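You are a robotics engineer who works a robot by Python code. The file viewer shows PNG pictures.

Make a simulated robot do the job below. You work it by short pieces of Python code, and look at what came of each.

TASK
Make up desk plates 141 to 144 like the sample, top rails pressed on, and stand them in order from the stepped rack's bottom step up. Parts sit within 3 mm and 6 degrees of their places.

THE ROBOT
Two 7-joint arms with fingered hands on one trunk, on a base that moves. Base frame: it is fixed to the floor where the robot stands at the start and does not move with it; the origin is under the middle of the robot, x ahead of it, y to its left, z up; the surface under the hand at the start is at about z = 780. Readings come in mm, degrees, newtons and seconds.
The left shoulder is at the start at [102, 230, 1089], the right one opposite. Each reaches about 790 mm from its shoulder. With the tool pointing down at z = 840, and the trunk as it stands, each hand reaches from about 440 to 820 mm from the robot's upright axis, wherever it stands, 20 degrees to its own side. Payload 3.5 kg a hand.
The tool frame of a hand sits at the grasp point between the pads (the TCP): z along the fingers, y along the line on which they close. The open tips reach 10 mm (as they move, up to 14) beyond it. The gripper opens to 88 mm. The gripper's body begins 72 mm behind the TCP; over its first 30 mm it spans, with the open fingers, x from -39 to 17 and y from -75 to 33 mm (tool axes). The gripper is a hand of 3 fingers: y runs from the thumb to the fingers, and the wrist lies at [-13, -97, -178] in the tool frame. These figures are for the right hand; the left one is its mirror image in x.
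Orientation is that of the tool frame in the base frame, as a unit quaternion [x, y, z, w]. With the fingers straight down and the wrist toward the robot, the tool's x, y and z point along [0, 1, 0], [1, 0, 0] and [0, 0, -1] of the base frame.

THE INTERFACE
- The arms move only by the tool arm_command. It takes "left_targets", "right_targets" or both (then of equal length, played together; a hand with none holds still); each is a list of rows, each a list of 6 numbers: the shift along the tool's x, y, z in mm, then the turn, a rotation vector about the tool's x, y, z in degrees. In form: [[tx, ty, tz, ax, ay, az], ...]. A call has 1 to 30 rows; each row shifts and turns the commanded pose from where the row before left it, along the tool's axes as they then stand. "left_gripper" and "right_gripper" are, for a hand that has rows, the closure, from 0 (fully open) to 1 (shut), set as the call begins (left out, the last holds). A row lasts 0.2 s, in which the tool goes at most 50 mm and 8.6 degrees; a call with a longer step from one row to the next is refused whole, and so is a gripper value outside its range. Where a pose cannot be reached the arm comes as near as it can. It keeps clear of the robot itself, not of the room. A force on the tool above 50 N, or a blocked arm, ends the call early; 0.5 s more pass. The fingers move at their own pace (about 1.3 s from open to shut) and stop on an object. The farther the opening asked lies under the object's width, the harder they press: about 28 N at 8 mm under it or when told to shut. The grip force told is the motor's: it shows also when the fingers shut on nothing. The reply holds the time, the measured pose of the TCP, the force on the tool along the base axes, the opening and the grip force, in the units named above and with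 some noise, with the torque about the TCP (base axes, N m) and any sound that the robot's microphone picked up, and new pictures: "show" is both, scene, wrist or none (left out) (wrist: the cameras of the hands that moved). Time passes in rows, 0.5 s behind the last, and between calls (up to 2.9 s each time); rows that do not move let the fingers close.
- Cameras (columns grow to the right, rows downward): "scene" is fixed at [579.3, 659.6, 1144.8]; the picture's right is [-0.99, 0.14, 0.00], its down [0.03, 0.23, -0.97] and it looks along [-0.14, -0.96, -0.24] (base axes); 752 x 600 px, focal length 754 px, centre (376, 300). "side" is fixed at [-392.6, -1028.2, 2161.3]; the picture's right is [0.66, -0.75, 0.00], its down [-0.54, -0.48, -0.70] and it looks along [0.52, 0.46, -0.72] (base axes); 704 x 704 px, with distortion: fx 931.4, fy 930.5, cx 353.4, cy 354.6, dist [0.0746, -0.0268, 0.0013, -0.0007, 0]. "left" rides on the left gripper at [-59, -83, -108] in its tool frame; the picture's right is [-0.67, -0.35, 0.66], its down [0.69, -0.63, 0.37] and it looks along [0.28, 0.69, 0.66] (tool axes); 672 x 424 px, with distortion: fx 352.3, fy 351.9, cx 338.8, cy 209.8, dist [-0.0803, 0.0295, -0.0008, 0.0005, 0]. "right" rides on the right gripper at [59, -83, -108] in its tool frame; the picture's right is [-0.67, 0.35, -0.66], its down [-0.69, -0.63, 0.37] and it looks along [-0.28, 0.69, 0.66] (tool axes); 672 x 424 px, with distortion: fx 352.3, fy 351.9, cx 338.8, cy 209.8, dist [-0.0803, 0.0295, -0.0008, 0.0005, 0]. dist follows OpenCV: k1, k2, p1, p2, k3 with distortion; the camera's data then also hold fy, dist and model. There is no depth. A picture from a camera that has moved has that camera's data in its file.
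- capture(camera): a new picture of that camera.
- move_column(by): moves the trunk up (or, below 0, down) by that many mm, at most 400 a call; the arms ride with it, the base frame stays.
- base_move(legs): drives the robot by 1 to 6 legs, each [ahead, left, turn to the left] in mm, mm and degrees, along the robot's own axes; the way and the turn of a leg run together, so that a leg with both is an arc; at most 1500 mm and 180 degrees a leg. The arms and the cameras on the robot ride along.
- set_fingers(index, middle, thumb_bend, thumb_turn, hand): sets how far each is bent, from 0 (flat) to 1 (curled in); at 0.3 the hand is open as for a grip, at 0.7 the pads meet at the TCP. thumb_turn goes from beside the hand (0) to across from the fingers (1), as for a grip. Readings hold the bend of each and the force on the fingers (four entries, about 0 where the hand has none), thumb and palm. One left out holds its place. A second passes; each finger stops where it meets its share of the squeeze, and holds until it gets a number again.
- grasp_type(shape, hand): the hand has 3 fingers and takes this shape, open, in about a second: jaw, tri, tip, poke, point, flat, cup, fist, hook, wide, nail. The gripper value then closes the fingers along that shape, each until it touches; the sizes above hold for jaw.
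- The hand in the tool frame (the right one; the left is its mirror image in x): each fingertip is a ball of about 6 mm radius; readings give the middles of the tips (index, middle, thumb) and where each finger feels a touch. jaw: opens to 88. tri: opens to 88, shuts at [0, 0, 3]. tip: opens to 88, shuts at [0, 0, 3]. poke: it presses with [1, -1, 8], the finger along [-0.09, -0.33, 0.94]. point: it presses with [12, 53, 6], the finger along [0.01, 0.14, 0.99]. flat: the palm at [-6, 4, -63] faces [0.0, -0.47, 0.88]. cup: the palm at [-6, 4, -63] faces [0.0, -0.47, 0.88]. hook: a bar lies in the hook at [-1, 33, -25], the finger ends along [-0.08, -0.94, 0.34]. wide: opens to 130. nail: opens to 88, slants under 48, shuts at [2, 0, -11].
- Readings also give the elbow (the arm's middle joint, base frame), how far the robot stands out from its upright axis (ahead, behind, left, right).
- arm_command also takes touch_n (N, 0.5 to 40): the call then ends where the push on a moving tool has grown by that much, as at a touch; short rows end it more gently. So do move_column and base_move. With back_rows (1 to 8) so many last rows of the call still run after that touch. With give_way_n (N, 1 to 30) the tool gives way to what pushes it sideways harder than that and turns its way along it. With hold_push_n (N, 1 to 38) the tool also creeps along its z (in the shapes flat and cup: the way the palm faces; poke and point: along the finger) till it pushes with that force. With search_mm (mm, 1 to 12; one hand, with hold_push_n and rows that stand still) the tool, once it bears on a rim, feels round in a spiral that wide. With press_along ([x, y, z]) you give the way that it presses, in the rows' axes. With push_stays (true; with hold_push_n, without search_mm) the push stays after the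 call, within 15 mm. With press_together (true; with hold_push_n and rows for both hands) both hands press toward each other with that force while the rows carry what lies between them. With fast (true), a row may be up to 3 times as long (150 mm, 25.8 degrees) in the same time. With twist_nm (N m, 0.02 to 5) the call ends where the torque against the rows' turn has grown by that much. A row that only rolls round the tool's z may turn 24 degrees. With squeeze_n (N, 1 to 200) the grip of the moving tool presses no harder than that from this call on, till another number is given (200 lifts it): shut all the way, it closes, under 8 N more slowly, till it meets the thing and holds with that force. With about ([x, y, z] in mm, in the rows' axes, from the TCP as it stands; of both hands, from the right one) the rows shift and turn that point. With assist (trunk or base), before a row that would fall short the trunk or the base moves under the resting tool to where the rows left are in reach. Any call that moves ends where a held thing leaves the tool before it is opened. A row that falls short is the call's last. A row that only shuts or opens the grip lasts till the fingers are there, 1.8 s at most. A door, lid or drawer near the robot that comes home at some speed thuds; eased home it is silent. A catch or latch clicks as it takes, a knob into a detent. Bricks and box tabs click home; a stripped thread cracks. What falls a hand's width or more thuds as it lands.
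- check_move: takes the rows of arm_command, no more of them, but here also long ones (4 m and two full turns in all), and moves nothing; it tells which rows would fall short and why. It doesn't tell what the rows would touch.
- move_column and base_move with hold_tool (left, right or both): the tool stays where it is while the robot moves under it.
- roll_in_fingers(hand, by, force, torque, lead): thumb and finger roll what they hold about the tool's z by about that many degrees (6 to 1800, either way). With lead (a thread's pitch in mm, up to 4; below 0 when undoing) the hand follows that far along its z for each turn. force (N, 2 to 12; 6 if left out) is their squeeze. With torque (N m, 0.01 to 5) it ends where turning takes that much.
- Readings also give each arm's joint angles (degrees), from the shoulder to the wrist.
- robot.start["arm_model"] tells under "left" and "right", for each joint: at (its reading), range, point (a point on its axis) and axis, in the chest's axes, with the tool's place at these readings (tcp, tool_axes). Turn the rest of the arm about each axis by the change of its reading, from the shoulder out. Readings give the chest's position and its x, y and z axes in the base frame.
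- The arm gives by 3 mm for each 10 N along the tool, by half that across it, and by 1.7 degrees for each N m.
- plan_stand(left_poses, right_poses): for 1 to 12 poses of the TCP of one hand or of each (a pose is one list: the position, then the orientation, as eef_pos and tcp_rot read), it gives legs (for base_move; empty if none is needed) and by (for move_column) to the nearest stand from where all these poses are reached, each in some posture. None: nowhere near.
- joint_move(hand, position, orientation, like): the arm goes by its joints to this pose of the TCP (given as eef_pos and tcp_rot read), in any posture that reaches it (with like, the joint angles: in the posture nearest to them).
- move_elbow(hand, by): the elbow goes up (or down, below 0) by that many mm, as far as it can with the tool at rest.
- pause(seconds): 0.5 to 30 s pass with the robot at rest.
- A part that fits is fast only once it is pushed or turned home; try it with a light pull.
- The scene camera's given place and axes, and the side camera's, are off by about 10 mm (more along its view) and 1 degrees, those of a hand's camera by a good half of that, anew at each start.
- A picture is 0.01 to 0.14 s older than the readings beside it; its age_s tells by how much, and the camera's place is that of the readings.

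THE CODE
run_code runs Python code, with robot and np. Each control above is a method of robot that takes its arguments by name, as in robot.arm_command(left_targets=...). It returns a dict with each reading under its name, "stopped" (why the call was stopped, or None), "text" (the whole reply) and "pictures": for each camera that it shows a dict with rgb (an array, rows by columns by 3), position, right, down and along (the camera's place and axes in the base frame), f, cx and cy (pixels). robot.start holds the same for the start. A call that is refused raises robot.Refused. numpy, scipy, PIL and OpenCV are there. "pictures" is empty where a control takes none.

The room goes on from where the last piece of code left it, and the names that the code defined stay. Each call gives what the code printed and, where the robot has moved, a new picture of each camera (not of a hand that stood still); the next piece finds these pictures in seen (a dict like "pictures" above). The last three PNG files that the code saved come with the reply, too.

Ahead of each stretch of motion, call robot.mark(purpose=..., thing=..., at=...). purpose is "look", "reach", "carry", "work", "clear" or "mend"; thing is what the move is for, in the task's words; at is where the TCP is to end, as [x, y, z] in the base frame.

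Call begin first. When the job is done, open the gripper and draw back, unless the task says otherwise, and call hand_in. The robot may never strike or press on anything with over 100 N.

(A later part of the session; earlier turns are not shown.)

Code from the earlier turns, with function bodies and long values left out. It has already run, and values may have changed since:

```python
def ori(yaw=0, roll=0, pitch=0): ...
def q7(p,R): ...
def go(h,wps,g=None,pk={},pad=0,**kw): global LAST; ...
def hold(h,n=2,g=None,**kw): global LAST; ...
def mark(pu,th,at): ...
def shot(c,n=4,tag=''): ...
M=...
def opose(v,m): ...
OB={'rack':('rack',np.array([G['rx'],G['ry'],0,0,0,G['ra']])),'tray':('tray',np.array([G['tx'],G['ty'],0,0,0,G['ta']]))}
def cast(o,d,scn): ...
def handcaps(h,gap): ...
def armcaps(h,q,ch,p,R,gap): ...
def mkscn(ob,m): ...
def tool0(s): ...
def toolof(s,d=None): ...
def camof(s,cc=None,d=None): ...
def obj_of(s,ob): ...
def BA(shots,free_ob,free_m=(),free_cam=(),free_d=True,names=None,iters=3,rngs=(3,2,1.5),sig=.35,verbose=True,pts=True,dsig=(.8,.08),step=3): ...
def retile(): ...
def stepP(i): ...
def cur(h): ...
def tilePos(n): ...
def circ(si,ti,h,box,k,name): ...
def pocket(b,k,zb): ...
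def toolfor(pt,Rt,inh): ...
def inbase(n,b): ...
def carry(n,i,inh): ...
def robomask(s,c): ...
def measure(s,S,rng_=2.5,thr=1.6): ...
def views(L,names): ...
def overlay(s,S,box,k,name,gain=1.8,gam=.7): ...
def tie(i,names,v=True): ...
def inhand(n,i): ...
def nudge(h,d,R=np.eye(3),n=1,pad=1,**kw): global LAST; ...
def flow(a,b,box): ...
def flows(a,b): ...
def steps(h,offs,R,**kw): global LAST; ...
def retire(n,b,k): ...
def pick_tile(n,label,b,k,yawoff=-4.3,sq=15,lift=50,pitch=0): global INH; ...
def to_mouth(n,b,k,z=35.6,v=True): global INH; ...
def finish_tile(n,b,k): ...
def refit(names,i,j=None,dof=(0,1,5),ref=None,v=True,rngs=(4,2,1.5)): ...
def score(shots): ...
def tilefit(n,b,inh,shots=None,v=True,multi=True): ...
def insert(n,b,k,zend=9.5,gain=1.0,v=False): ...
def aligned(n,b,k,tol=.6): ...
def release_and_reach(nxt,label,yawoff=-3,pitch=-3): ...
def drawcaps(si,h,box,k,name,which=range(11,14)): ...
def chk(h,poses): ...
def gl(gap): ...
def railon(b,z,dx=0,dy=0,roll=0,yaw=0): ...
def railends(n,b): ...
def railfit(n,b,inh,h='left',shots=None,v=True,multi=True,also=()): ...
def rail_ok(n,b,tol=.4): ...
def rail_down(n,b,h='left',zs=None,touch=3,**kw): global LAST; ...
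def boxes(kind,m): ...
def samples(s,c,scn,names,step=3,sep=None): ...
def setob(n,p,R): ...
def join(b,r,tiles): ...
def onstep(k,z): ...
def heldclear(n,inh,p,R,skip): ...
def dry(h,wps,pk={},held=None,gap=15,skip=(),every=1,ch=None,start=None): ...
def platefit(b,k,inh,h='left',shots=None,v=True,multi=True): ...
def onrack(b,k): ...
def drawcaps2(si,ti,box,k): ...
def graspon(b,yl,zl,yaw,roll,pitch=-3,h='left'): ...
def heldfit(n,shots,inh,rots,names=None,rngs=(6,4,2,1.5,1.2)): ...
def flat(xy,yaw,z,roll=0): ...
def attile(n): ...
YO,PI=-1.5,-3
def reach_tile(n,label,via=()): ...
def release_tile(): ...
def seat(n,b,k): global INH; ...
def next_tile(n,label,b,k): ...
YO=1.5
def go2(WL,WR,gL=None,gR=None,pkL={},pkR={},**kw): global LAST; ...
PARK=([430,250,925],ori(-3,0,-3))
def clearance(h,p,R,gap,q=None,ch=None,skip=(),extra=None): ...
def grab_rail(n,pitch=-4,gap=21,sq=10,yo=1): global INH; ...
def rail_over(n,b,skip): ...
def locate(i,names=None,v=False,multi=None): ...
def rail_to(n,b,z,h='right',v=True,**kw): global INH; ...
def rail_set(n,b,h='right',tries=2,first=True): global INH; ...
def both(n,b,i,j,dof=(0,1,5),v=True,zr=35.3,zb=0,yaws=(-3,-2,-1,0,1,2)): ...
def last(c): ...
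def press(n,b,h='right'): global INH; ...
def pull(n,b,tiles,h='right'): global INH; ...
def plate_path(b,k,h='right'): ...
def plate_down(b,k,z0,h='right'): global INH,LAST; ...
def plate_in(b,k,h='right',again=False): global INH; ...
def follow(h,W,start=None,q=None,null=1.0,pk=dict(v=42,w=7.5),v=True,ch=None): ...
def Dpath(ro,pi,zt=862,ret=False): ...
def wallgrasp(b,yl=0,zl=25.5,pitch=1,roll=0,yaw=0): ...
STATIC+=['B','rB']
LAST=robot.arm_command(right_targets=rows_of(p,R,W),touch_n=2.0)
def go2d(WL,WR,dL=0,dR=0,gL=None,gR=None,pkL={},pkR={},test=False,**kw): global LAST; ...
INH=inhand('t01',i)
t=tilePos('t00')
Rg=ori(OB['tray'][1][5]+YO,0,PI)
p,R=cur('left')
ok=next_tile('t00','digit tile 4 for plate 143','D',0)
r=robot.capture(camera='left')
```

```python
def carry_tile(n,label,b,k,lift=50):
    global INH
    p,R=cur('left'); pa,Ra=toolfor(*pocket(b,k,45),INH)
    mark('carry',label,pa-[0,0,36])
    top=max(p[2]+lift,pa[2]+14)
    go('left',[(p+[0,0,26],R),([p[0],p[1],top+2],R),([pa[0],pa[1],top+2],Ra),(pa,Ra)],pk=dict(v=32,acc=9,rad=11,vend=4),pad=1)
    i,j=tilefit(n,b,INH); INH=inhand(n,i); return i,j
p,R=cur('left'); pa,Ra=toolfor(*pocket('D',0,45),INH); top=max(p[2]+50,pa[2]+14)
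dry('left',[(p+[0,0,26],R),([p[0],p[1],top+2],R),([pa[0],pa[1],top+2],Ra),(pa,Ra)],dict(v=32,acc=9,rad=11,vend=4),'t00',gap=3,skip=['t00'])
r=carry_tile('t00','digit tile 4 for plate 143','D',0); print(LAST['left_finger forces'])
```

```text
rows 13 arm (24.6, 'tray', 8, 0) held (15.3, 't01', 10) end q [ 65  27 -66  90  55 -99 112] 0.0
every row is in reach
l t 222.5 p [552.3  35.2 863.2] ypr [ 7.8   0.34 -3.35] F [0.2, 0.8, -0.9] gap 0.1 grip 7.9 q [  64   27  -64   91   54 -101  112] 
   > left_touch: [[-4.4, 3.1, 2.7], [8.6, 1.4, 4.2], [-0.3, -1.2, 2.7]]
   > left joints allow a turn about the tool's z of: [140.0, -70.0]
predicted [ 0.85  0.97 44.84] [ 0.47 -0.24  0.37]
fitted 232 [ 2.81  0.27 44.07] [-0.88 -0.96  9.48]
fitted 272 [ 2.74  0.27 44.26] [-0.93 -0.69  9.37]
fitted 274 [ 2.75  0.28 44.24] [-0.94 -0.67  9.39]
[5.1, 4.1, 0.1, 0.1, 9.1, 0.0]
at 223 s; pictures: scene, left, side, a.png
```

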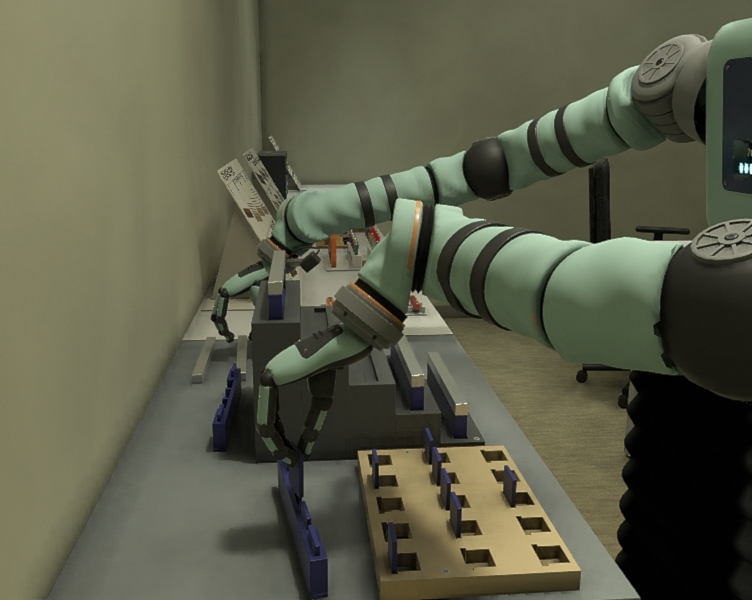

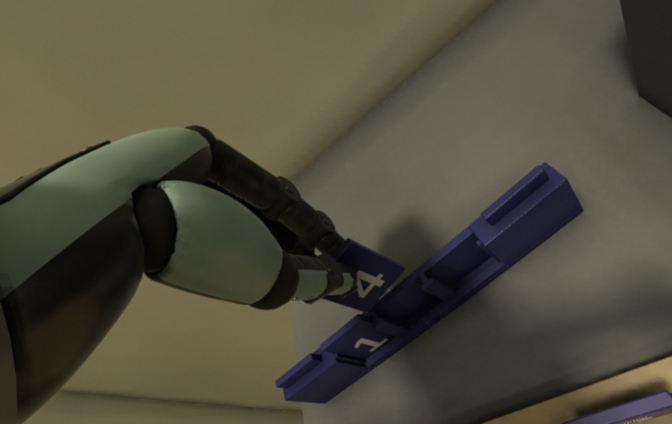

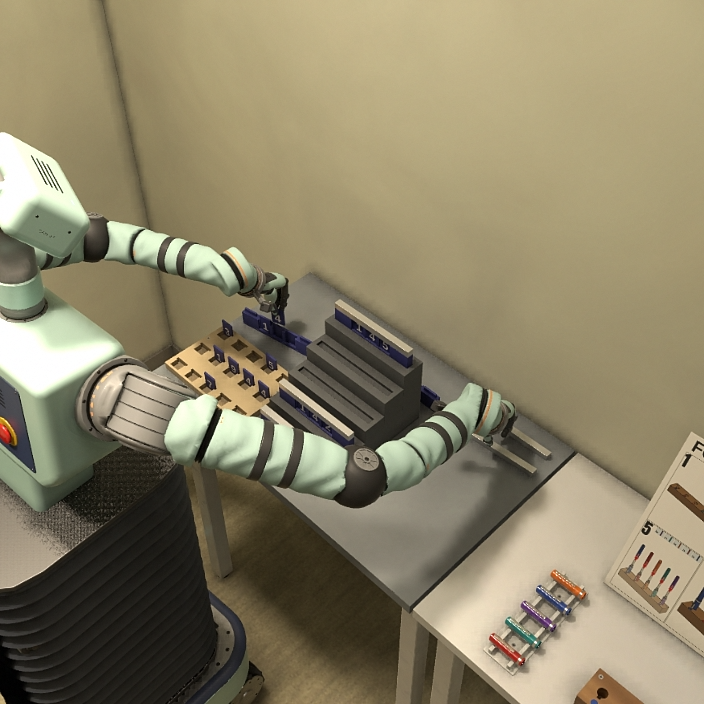

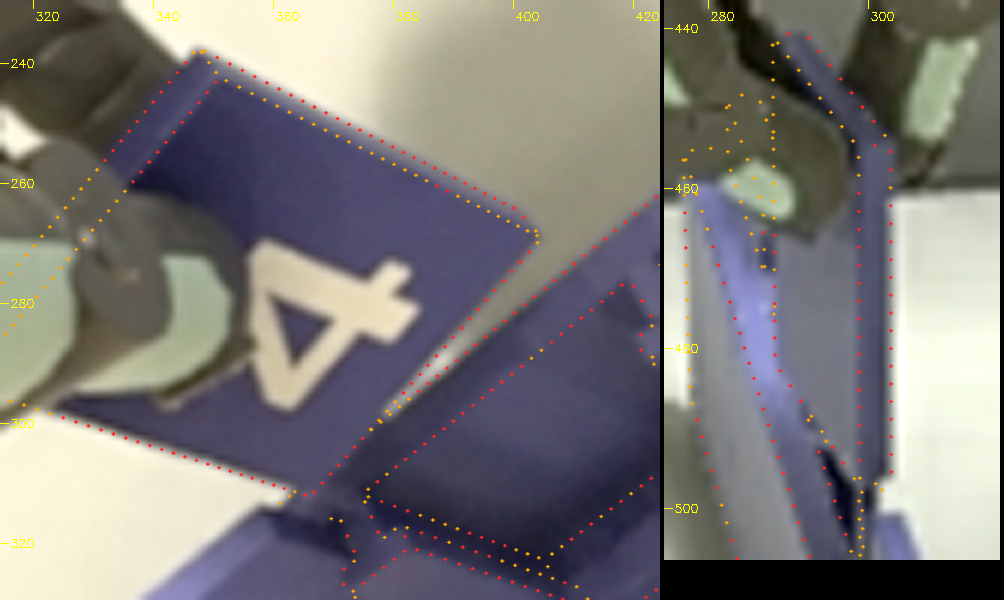

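```python
ok=seat('t00','D',0); print(ok, LAST['left_finger forces'])
i,j=last('left'),last('scene'); views([(i,(300,220,440,340),6),(j,(235,420,345,580),5)],['t00','D'])
```

```text
l t 223.9 p [548.6  32.9 854. ] ypr [-1.61  0.68 -2.42] F [-0.7, 0.6, -0.3] gap 0.1 grip 8.5 q [ 65  30 -67  92  53 -91 102] 
   > left_touch: [[-4.9, 1.7, 3.2], [9.1, 0.2, 4.6], [0.8, -4.0, 3.2]]
   > left joints allow a turn about the tool's z of: [130.0, -80.0]
predicted [-0.8  -0.99 35.15] [-0.12  0.44  0.15]
fitted 261 [-0.29 -0.23 35.  ] [ 0.92 -1.13  0.47]
fitted 261 [-0.29 -0.23 35.  ] [ 0.92 -1.13  0.47]
fitted 261 [-0.29 -0.23 35.  ] [ 0.92 -1.13  0.47]
l t 227.0 p [549.   35.3 828.8] ypr [-1.61  0.68 -2.42] F [0.1, -0.5, 0.0] gap 0.1 grip 8.0 q [ 63  29 -68  89  50 -87 101] 
   > left_touch: [[-5.6, 1.4, 3.1], [9.1, 0.0, 4.3], [0.0, -3.2, 2.5]]
   > left joints allow a turn about the tool's z of: [120.0, -90.0]
predicted [0.36 0.75 9.74] [ 0.88 -1.14  0.5 ]
fitted 91 [ 2.07  0.53 10.12] [ 0.5  -3.95  2.02]
NOT IN
False [4.5, 4.5, 0.0, 0.0, 9.2, 0.1]
at 227 s; pictures: scene, left, side, a.png
```

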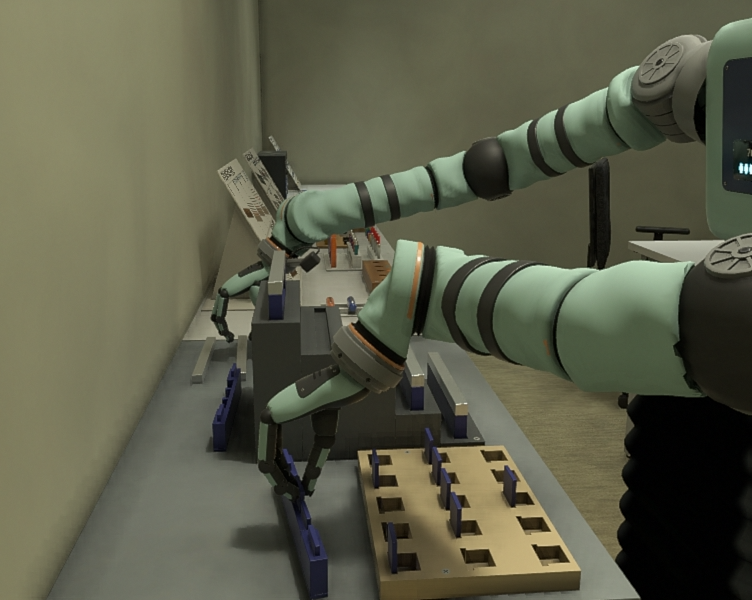

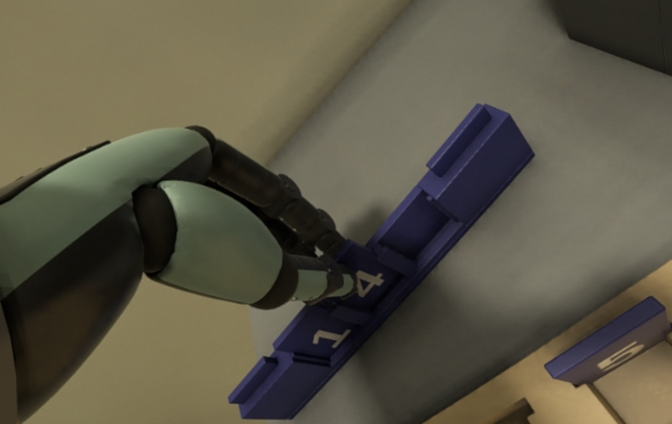

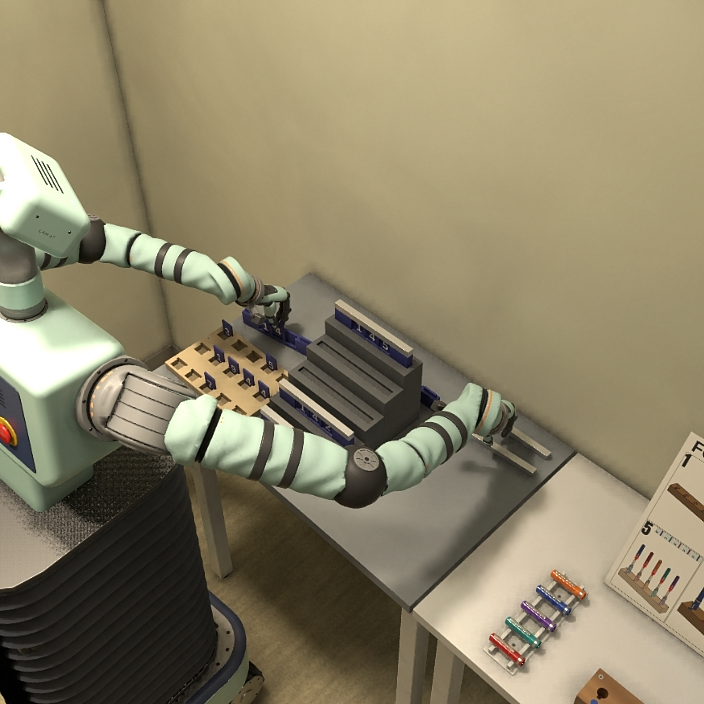

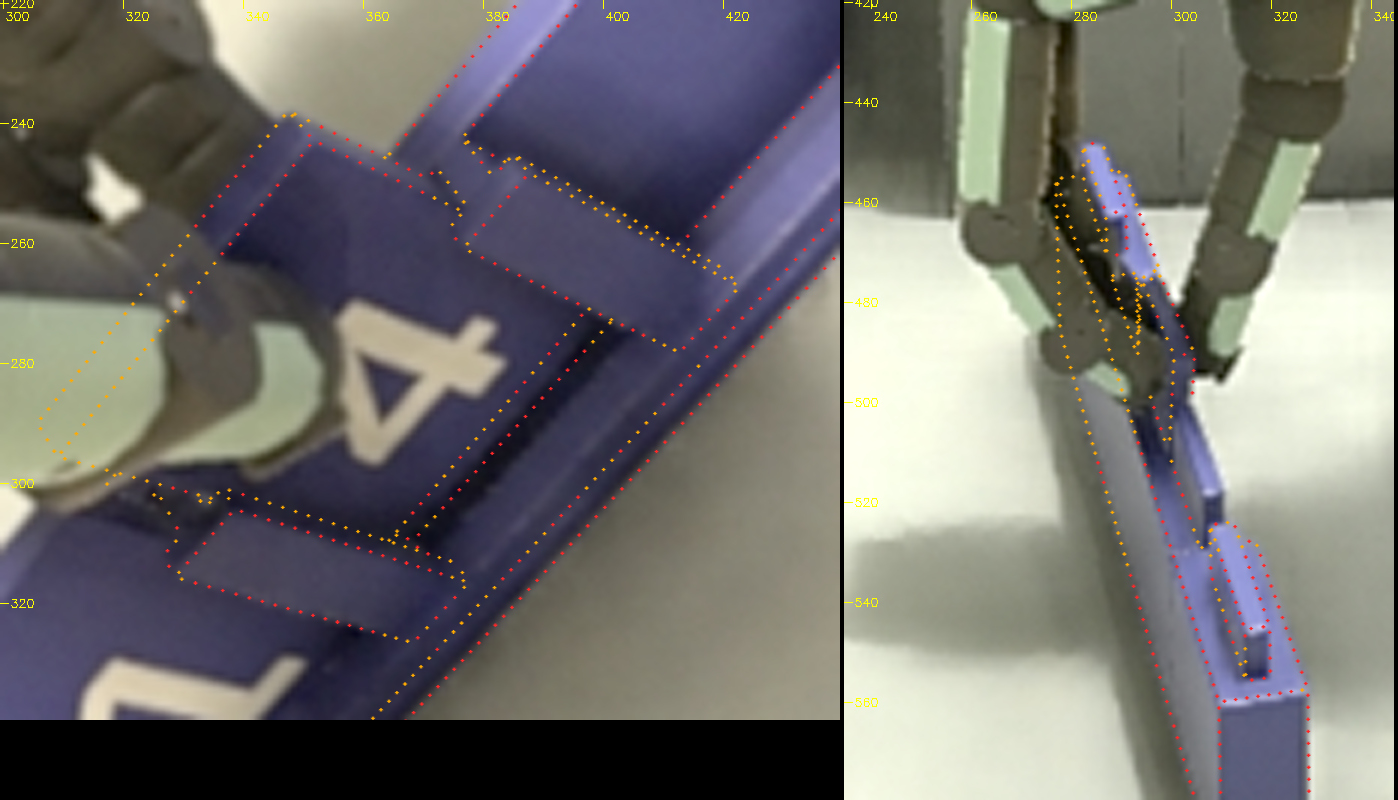

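```python
retire('t00','D',0)
def pick_tile(n,label,b,k,yawoff=-4.3,sq=15,lift=50,pitch=0):
    global INH
    t=tilePos(n); Rg=ori(OB['tray'][1][5]+yawoff,0,pitch)
    go('left',[(t+[0,0,-1.5]+Rg@[-1.0,0.4,0],Rg)],pk=dict(v=15,vend=4))
    hold('left',1,g=1.0,squeeze_n=sq)
    if n in STATIC: STATIC.remove(n)
    i=shot('left',2); locate(i); INH=inhand(n,i); print('in hand',INH[0],LAST['left_finger forces'])
    if min(LAST['left_finger forces'][4],sum(LAST['left_finger forces'][:2]))<1.2: print('weak grip'); return
    return carry_tile(n,label,b,k,lift)
ok=next_tile('t24','digit tile 3 for plate 143','D',-1); print(ok, LAST['left_finger forces'])
```

```text
l t 228.9 p [550.   34.3 828. ] ypr [-1.61  0.68 -2.42] F [1.3, -0.1, -0.2] gap 21.5 grip 0.1 q [ 63  29 -68  89  50 -87 101] 
   > left joints allow a turn about the tool's z of: [120.0, -90.0]
l t 231.0 p [479.5 118.1 846.4] ypr [-1.62  0.13 -3.16] F [-0.1, -0.9, -0.2] gap 21.5 grip 0.1 q [ 54  47 -66 115  50 -93 107] 
   > left joints allow a turn about the tool's z of: [60.0, -50.0]
t24 moved by [ 0.28 -0.02] hand at [-1.4   0.96 23.34]
l t 232.0 p [481.5 115.  822.5] ypr [-1.62  0.13 -3.16] F [-0.4, 0.8, 0.1] gap 21.5 grip 0.2 q [ 53  45 -68 112  45 -89 106] 
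   > left joints allow a turn about the tool's z of: [60.0, -80.0]
l t 233.3 p [481.5 114.9 822.6] ypr [-1.62  0.13 -3.16] F [0.0, 0.0, -0.3] gap 0.0 grip 7.9 q [ 53  45 -68 112  45 -89 106] 
   > left_mean force: [0.05, -0.05, 0.2]
   > left_touch: [[-4.7, 0.6, 2.5], [9.2, 0.0, 2.9], [0.7, -2.8, 2.7]]
   > right_mean force: [-0.07, 0.11, 0.03]
   > left joints allow a turn about the tool's z of: [60.0, -80.0]
in hand [ 1.55 -0.04 -0.89] [1.6, 1.8, 0.0, 0.1, 3.5, 0.0]
l t 235.7 p [555.7  -0.4 861.6] ypr [ 7.16  0.44 -3.44] F [0.4, 0.3, 0.3] gap 0.0 grip 7.9 q [  67   21  -66   84   54 -100  113] 
   > left_touch: [[-6.0, 1.2, 3.0], [9.2, 0.2, 3.2], [0.3, -3.2, 1.6]]
   > left joints allow a turn about the tool's z of: [130.0, -70.0]
predicted [  1.91 -35.09  42.1 ] [ 0.53 -0.32  0.03]
fitted 271 [ -0.07 -36.86  43.28] [-1.43  2.56  4.67]
fitted 271 [ -0.08 -36.86  43.29] [-1.42  2.56  4.66]
fitted 272 [ -0.08 -36.86  43.29] [-1.4   2.56  4.68]
True [4.5, 3.2, 0.0, 0.0, 7.6, 0.0]
at 236 s; pictures: scene, left, side, b.png, a.png
```

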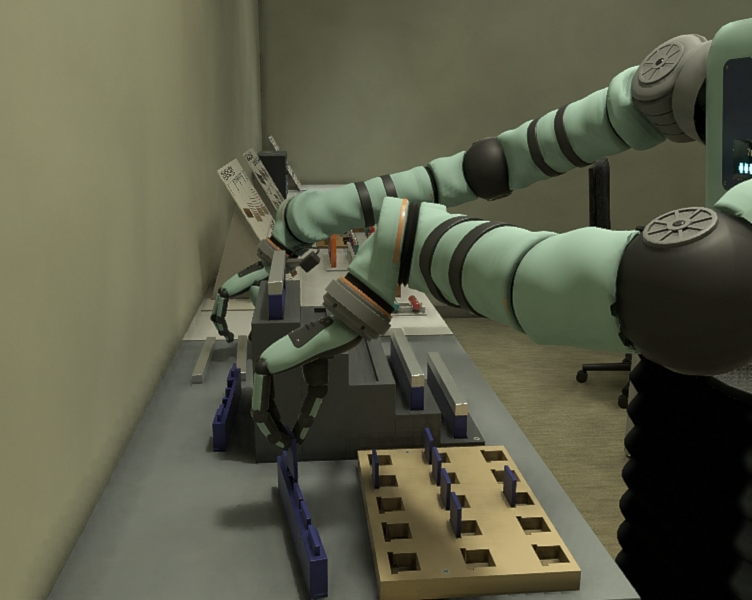

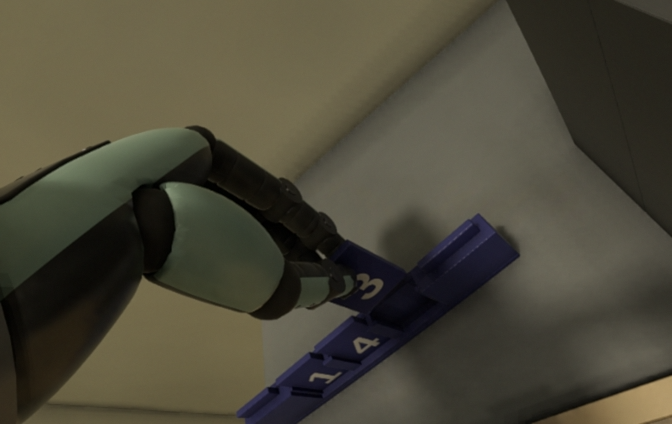

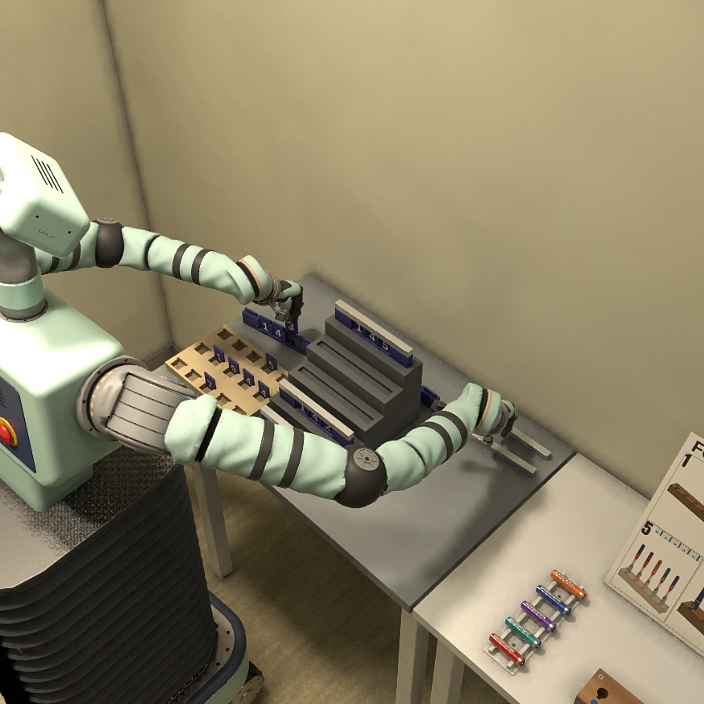

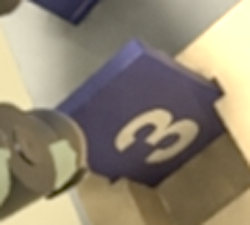

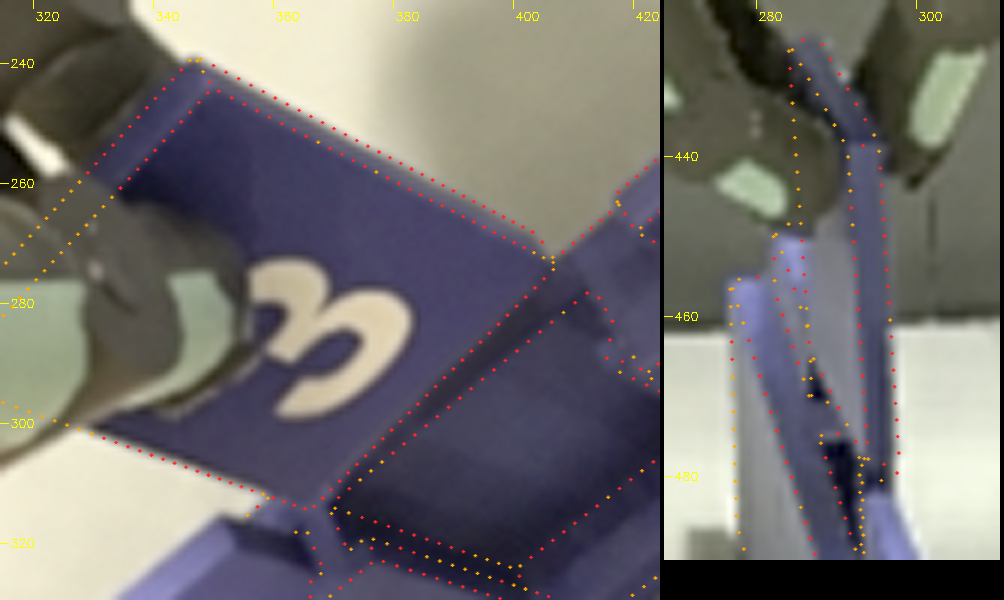

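```python
i,j=last('left'),last('scene'); refit(['D'],i,j); i,j=tilefit('t24','D',INH,shots=(i,j),v=False); INH=inhand('t24',i)
views([(i,(230,190,530,424),3),(j,(265,425,335,600),4)],['t24','D','t00','t01'])
```

```text
D [550.07  36.08   0.     0.     0.     6.04]
predicted [ -0.73 -37.63  44.33] [-1.42  2.39  4.66]
fitted 272 [ -0.14 -37.19  43.4 ] [-1.42  2.73  5.18]
fitted 272 [ -0.14 -37.19  43.4 ] [-1.42  2.73  5.18]
fitted 272 [ -0.14 -37.19  43.4 ] [-1.42  2.73  5.18]
at 236 s; pictures: a.png
```

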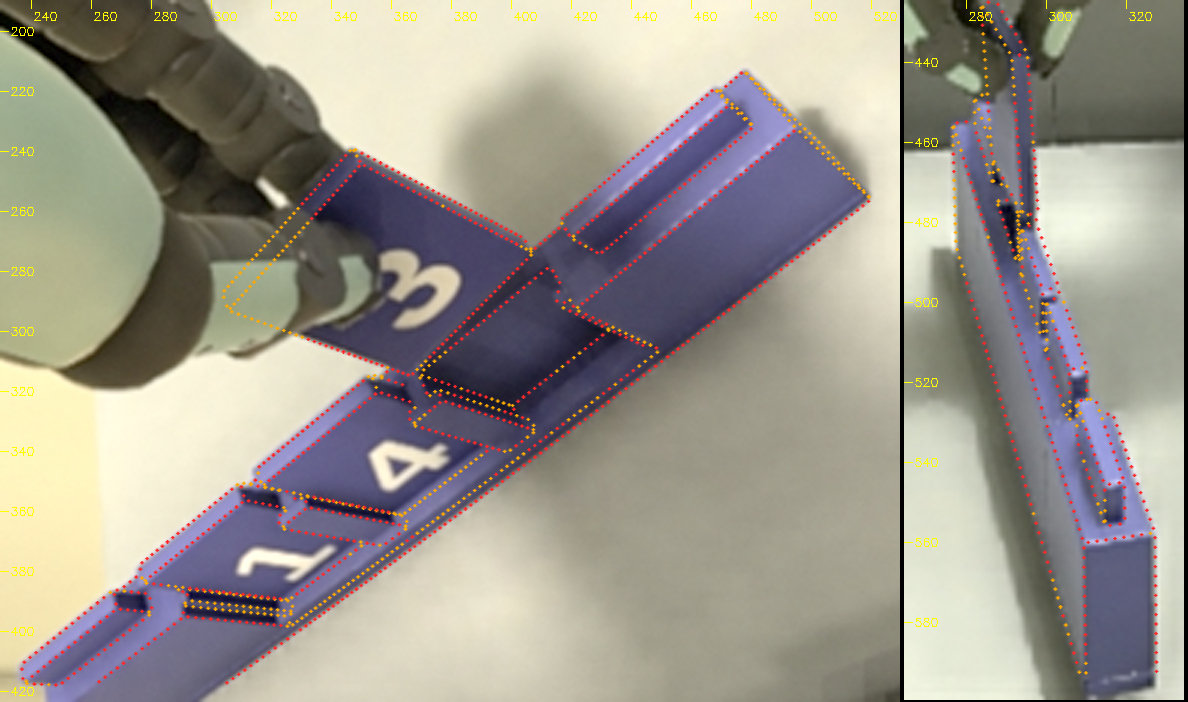

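```python
ok=seat('t24','D',-1); print(ok, LAST['left_finger forces'])
i,j=last('left'),last('scene'); views([(i,(300,220,440,340),6),(j,(235,420,345,580),5)],['t24','D'])
```

```text
l t 237.0 p [552.9   0.5 853.6] ypr [ 2.12  1.84 -5.88] F [0.9, -0.5, 0.0] gap 0.0 grip 8.1 q [ 67  23 -69  87  50 -96 109] 
   > left_touch: [[-6.5, 0.8, 3.1], [9.3, 1.4, 3.2], [-0.2, -3.1, 3.3]]
   > left joints allow a turn about the tool's z of: [130.0, -70.0]
predicted [ -0.21 -34.06  36.31] [-0.01  0.22  0.04]
fitted 244 [ -0.3  -34.    36.58] [ 0.37  0.07 -0.12]
fitted 244 [ -0.3  -34.    36.58] [ 0.37  0.07 -0.12]
fitted 245 [ -0.3  -33.99  36.58] [ 0.38  0.07 -0.12]
l t 240.1 p [554.   -0.  826.2] ypr [ 2.04  1.76 -5.79] F [0.2, -0.3, 0.8] gap 0.0 grip 7.8 q [ 65  22 -71  83  46 -91 109] 
   > left_touch: [[-4.9, 0.8, 3.0], [9.4, 0.0, 3.3], [-0.5, -3.6, 2.8]]
   > left joints allow a turn about the tool's z of: [60.0, -80.0]
predicted [ -0.38 -34.06   8.77] [ 0.24  0.63 -0.26]
fitted 84 [  0.39 -34.07   8.69] [ 0.3  -1.18  1.67]
OK
True [4.2, 3.4, 0.0, 0.0, 7.3, 0.0]
at 240 s; pictures: scene, left, side, a.png
```

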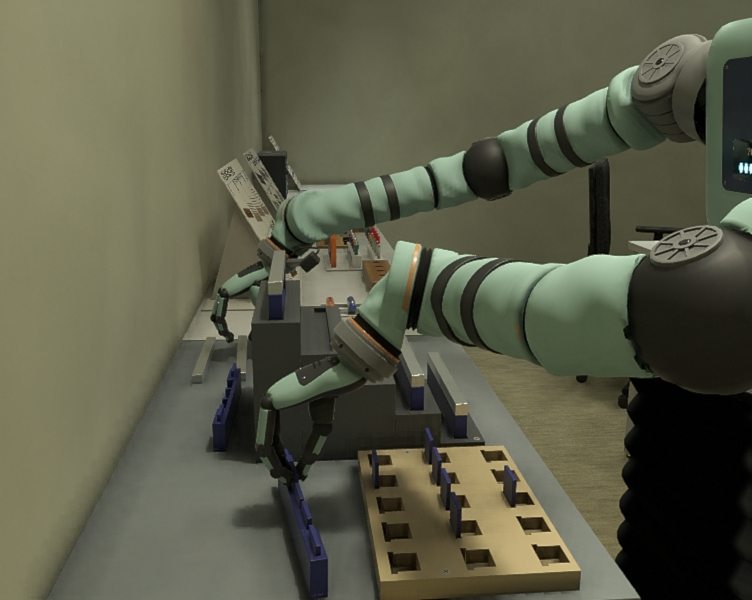

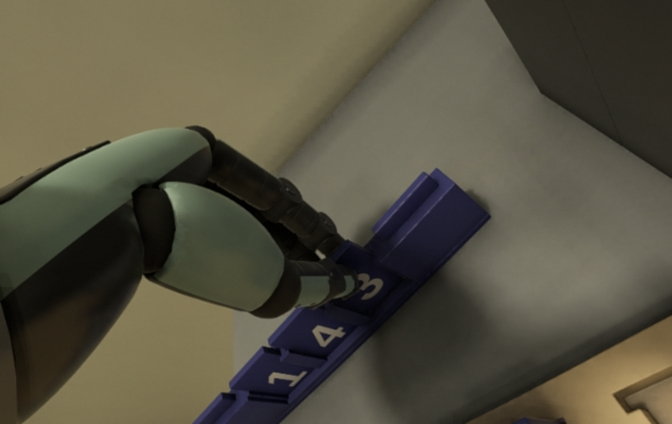

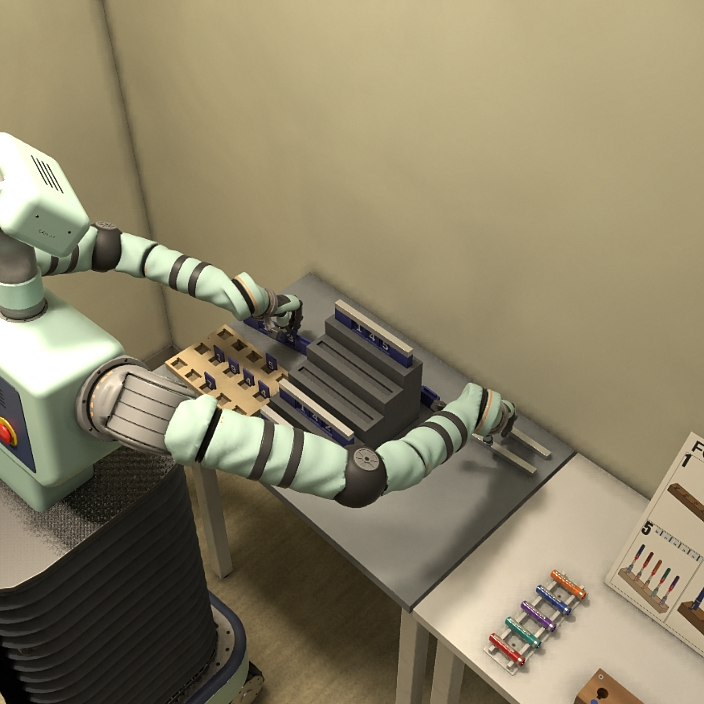

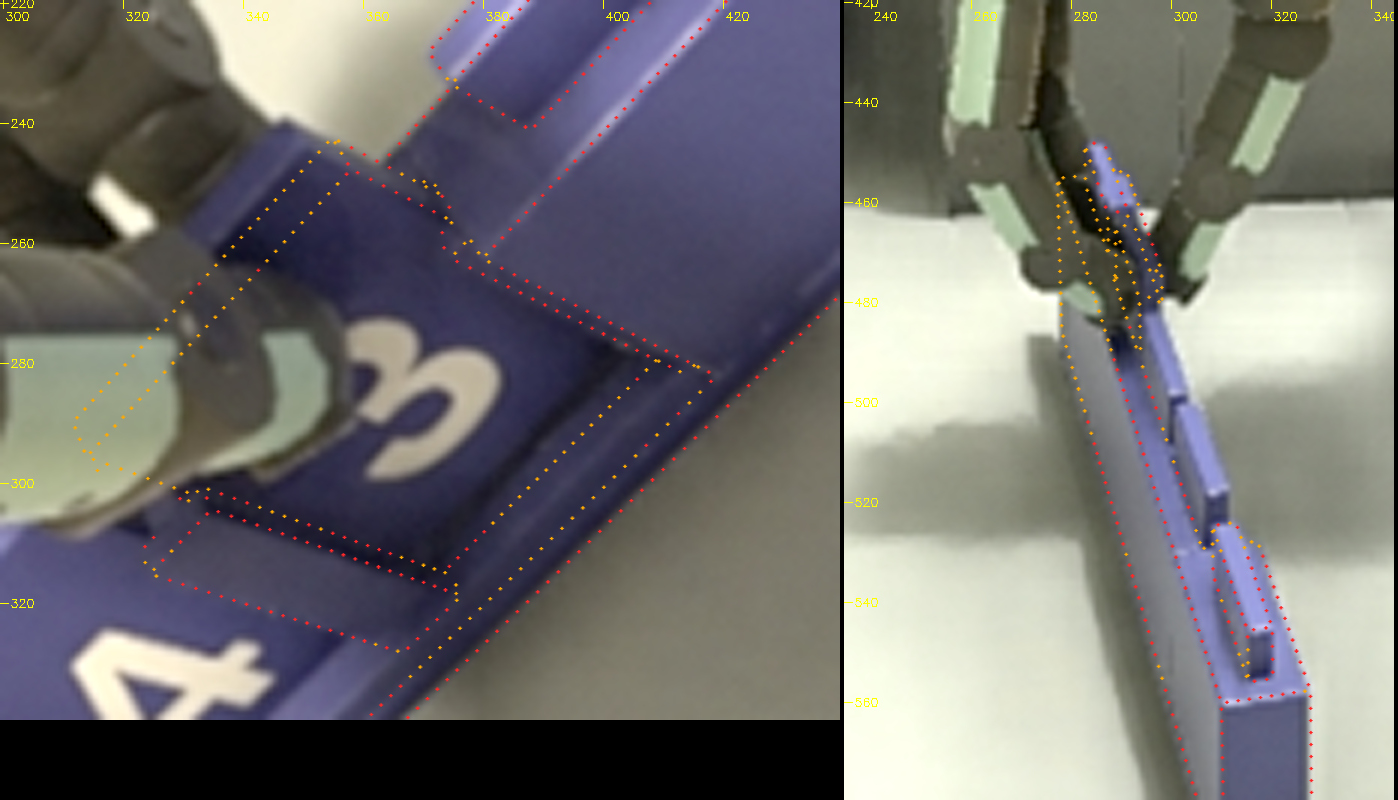

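```python
via=release_tile()
go('left',via+[([500,90,900],ori(2,0,-3)),PARK],pk=dict(v=40,acc=11,rad=18))
i=shot('right'); j=shot('scene'); locate(i,v=True); v2=OB['r2'][1].copy()
refit(['r2','r3'],i,j); print(v2)
print(cur('right')[0])
views([(i,(0,0,672,424),2)],STATIC)
```

```text
l t 241.9 p [553.1   0.8 827.5] ypr [ 2.04  1.76 -5.79] F [1.2, 0.3, 0.0] gap 19.2 grip 0.0 q [ 65  22 -71  83  46 -91 109] 
   > left joints allow a turn about the tool's z of: [60.0, -80.0]
l t 245.2 p [428.8 251.3 923.4] ypr [-2.51  0.07 -3.08] F [-0.5, 0.2, 0.5] gap 19.2 grip 0.0 q [ 45  80 -53 136  58 -78  96] 
   > left joints allow a turn about the tool's z of: [300.0, -50.0]
locate 175 [441, 441, 441, 440, 440] [ 1.22 -0.01 -0.81 -0.01 -0.05 -0.11]
r2 [ 610.14 -474.16    0.      0.      0.      0.3 ]
r3 [ 665.18 -472.26    0.      0.      0.     -2.75]
[ 609.91 -473.49    0.      0.      0.      0.29]
[ 608.86 -474.06  818.63]
at 245 s; pictures: scene, left, side, a.png
```

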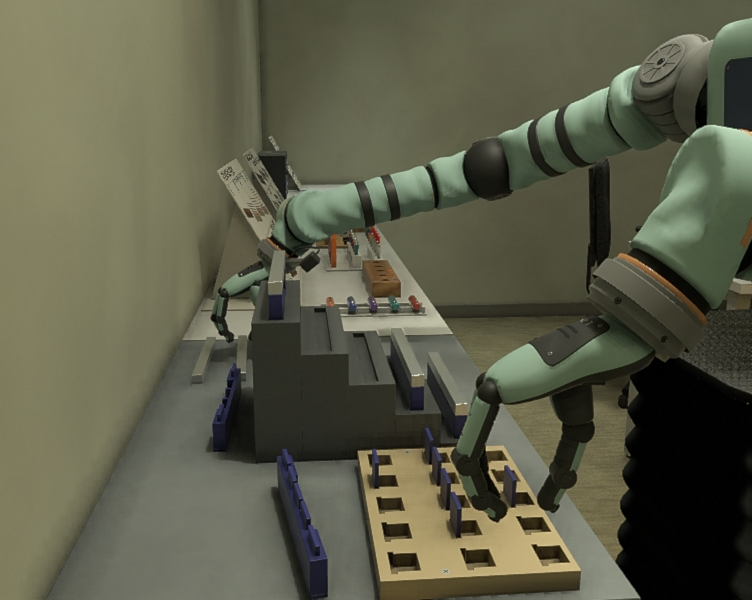

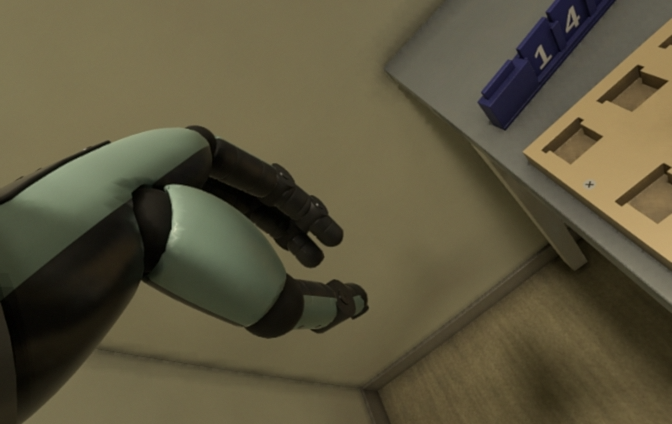

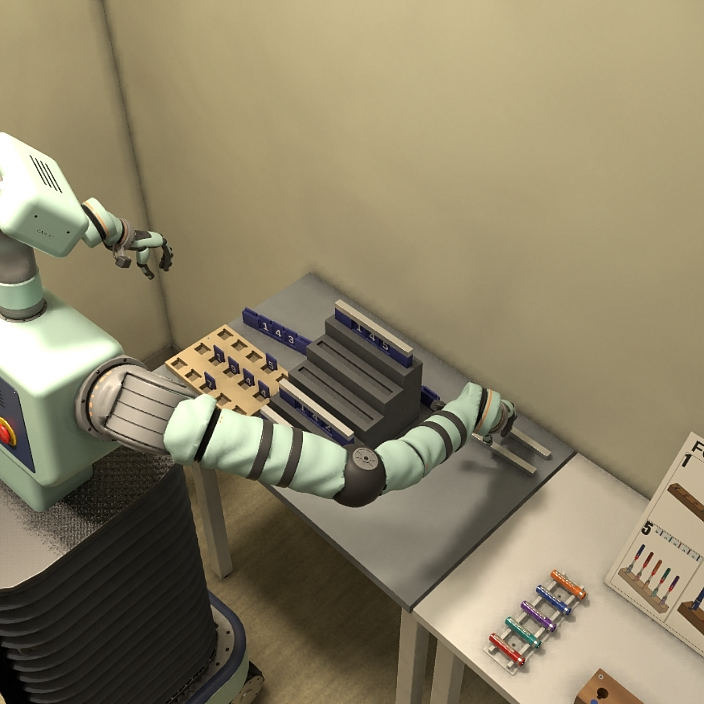

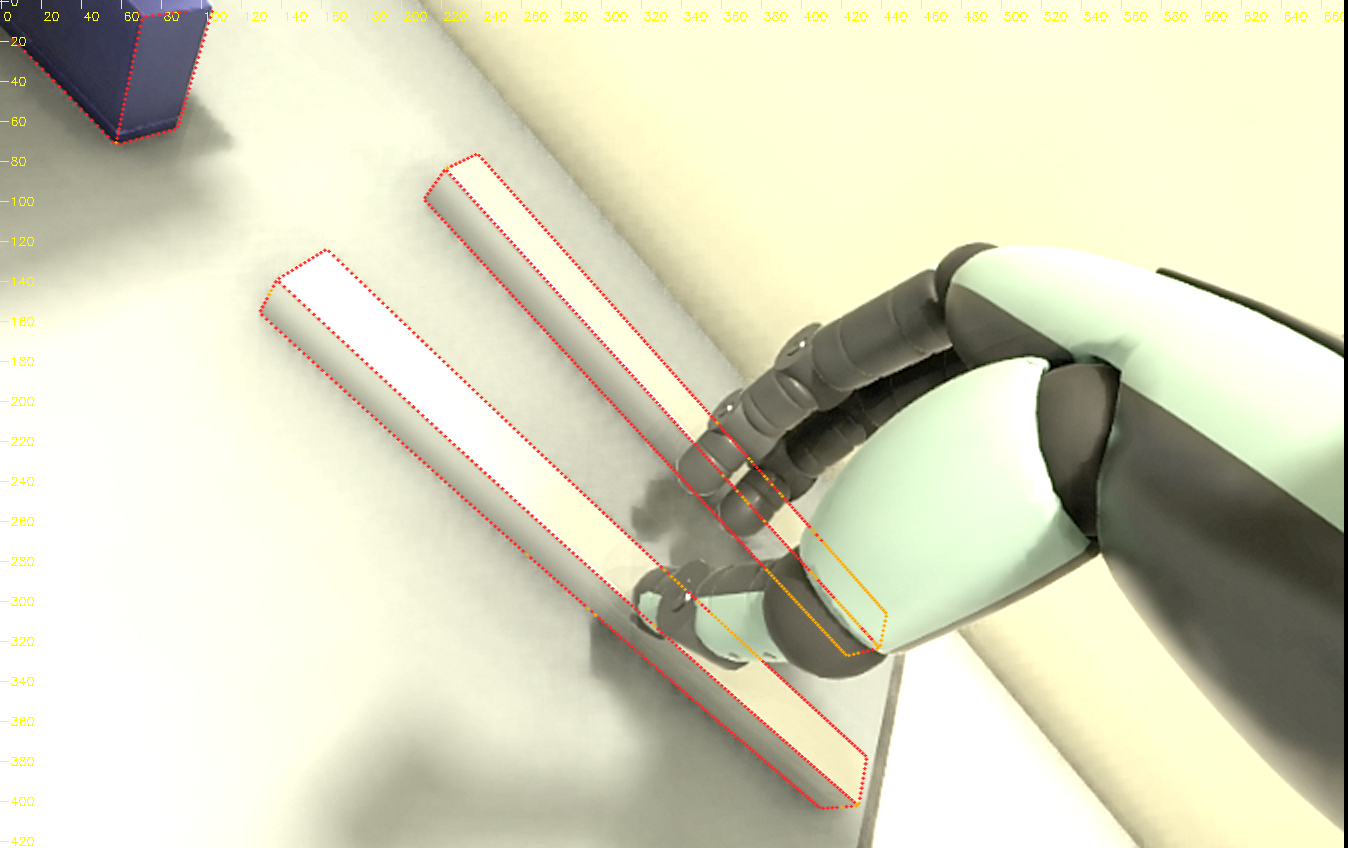

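```python
rp=opose(OB['r2'][1],M)[0]; mark('reach','top rail for plate 143',rp+[0,0,12.4])
i=grab_rail('r2',gap=22.5)
W,K,pa=rail_over('r2','D',[])
views([(i,(52,60,502,424),2)],['r2','r3'])
```

```text
r t 246.5 p [ 608.8 -470.9  791.4] ypr [ 1.38 -0.05 -3.89] F [-0.5, -0.8, -0.6] gap 22.4 grip 0.1 q [ 43  57 -41  54  83 -38   7] 
   > right joints allow a turn about the tool's z of: [0.0, 0.0]
r t 247.7 p [ 608.8 -471.1  791.5] ypr [ 1.37 -0.21 -3.89] F [0.2, 0.4, -0.3] gap 9.8 grip 10.3 q [ 43  57 -41  54  83 -38   7] 
   > left_mean force: [-0.09, 0.11, -0.14]
   > right_mean force: [-0.21, -0.12, 0.4]
   > right_touch: [[4.5, 7.1, 3.1], [-8.7, 6.3, 3.6], [0.1, -7.1, 3.0]]
   > right joints allow a turn about the tool's z of: [0.0, 0.0]
[[4.8, 10.9, 3.1], [-9.5, 9.9, 3.9], [-0.1, -10.5, 1.3]] [4.8, 4.1, 0.1, 0.0, 8.9, 0.0]
r2 [246, 246, 246, 233] [ 611.07 -474.01    0.06    0.2     0.68    0.12] end heights 0.3826669014243862 -0.2710978994501829
[-1.49 -0.34 12.12]
rows 24 arm (13.4, 't00', 8, 23) held (15.9, 'rack', 6) end q [ 65  18 -66  81  46 -86  96] 0.0
every row is in reach
at 248 s; pictures: scene, right, side, a.png
```

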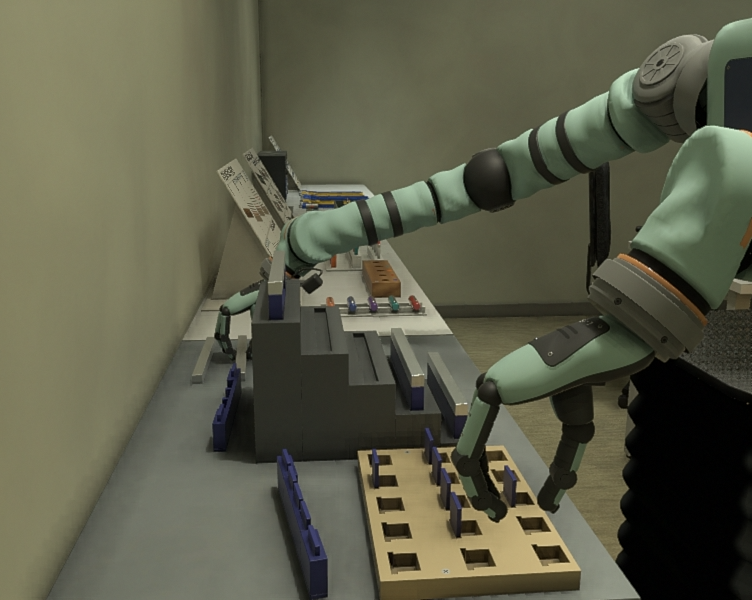

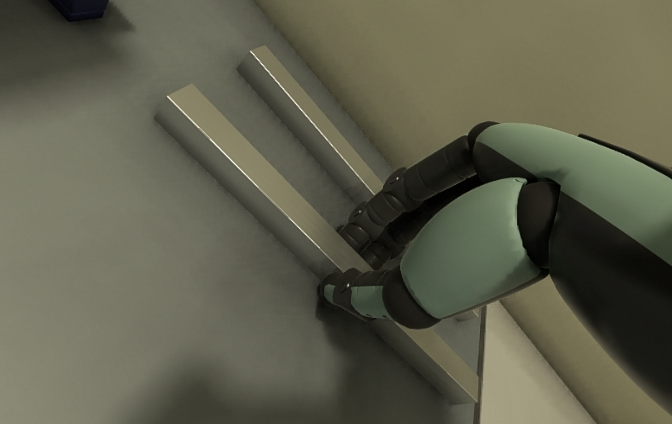

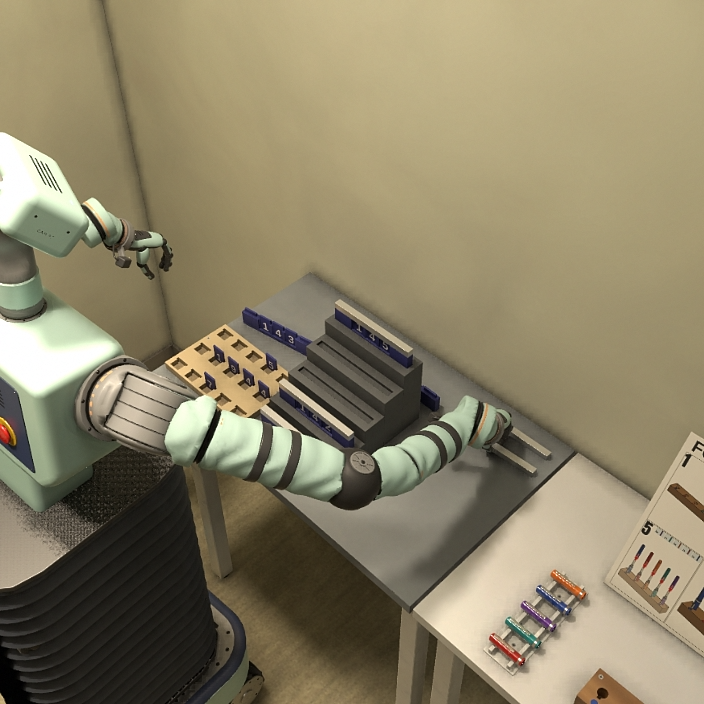

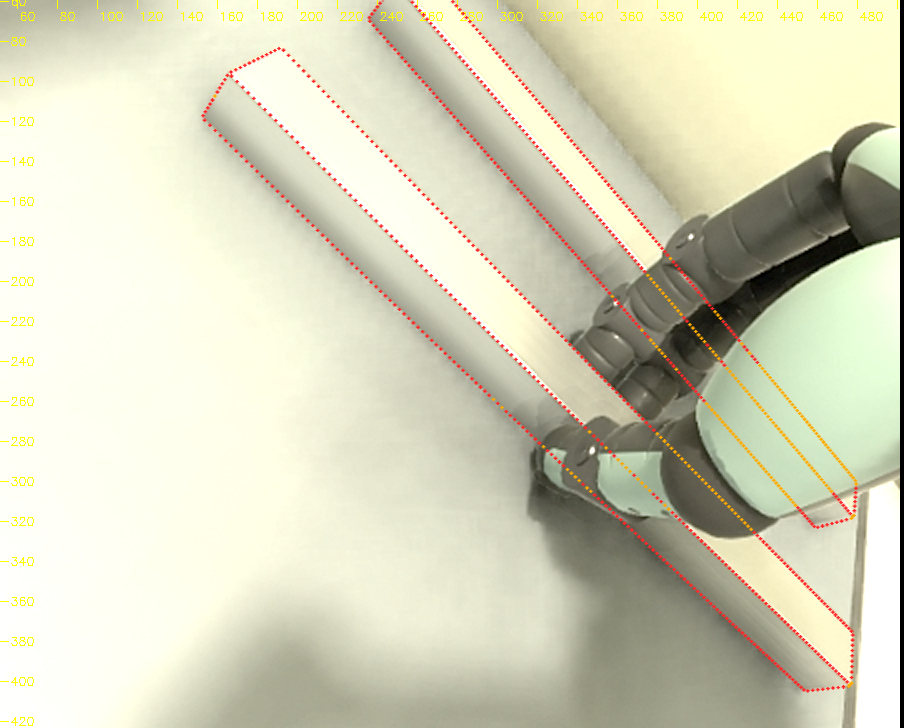

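```python
W[2]=([452,-395,950],W[2][1]); W[3]=([450,-30,950],W[3][1])
dry('right',W,K,'r2',gap=12,skip=['r2'])
mark('carry','top rail for plate 143',pa-[0,0,18])
go('right',W,pk=K,pad=2)
i,j=railfit('r2','D',INH,'right',also=['tray']); INH=inhand('r2',i); print(INH[0],LAST['right_finger forces'])
```

```text
rows 24 arm (13.4, 't00', 8, 23) held (22.7, 'rack', 6) end q [ 65  18 -66  81  46 -86  96] 0.0
every row is in reach
r t 253.8 p [547.7  37.1 843. ] ypr [ 7.28 -0.55 -4.76] F [-0.2, 0.4, -0.8] gap 9.5 grip 10.0 q [ 65  19 -67  83  46 -87  97] 
   > left_mean force: [-0.26, 0.03, 0.17]
   > right_mean force: [0.03, -0.01, -0.98]
   > right_touch: [[4.8, 7.2, 3.1], [-10.6, 5.9, 2.9], [-1.2, -8.3, 2.2]]
   > right joints allow a turn about the tool's z of: [80.0, -110.0]
predicted L [-1.36  1.64 51.46] R [-1.94  1.65 52.17] mid [-1.65  1.65 51.82] rot [-0.28 -0.19 -0.22]
fitted 377 L [ 0.72  0.55 50.53] R [-4.75  0.67 53.03] mid [-2.02  0.61 51.78] rot [-0.99 -1.42 -2.11]
fitted 377 L [ 0.72  0.55 50.53] R [-4.75  0.67 53.03] mid [-2.02  0.61 51.78] rot [-0.99 -1.42 -2.11]
[-2.52 -0.72 12.14] [4.9, 4.8, 0.0, 0.0, 9.8, 0.0]
at 254 s; pictures: scene, right, side, a.png
```

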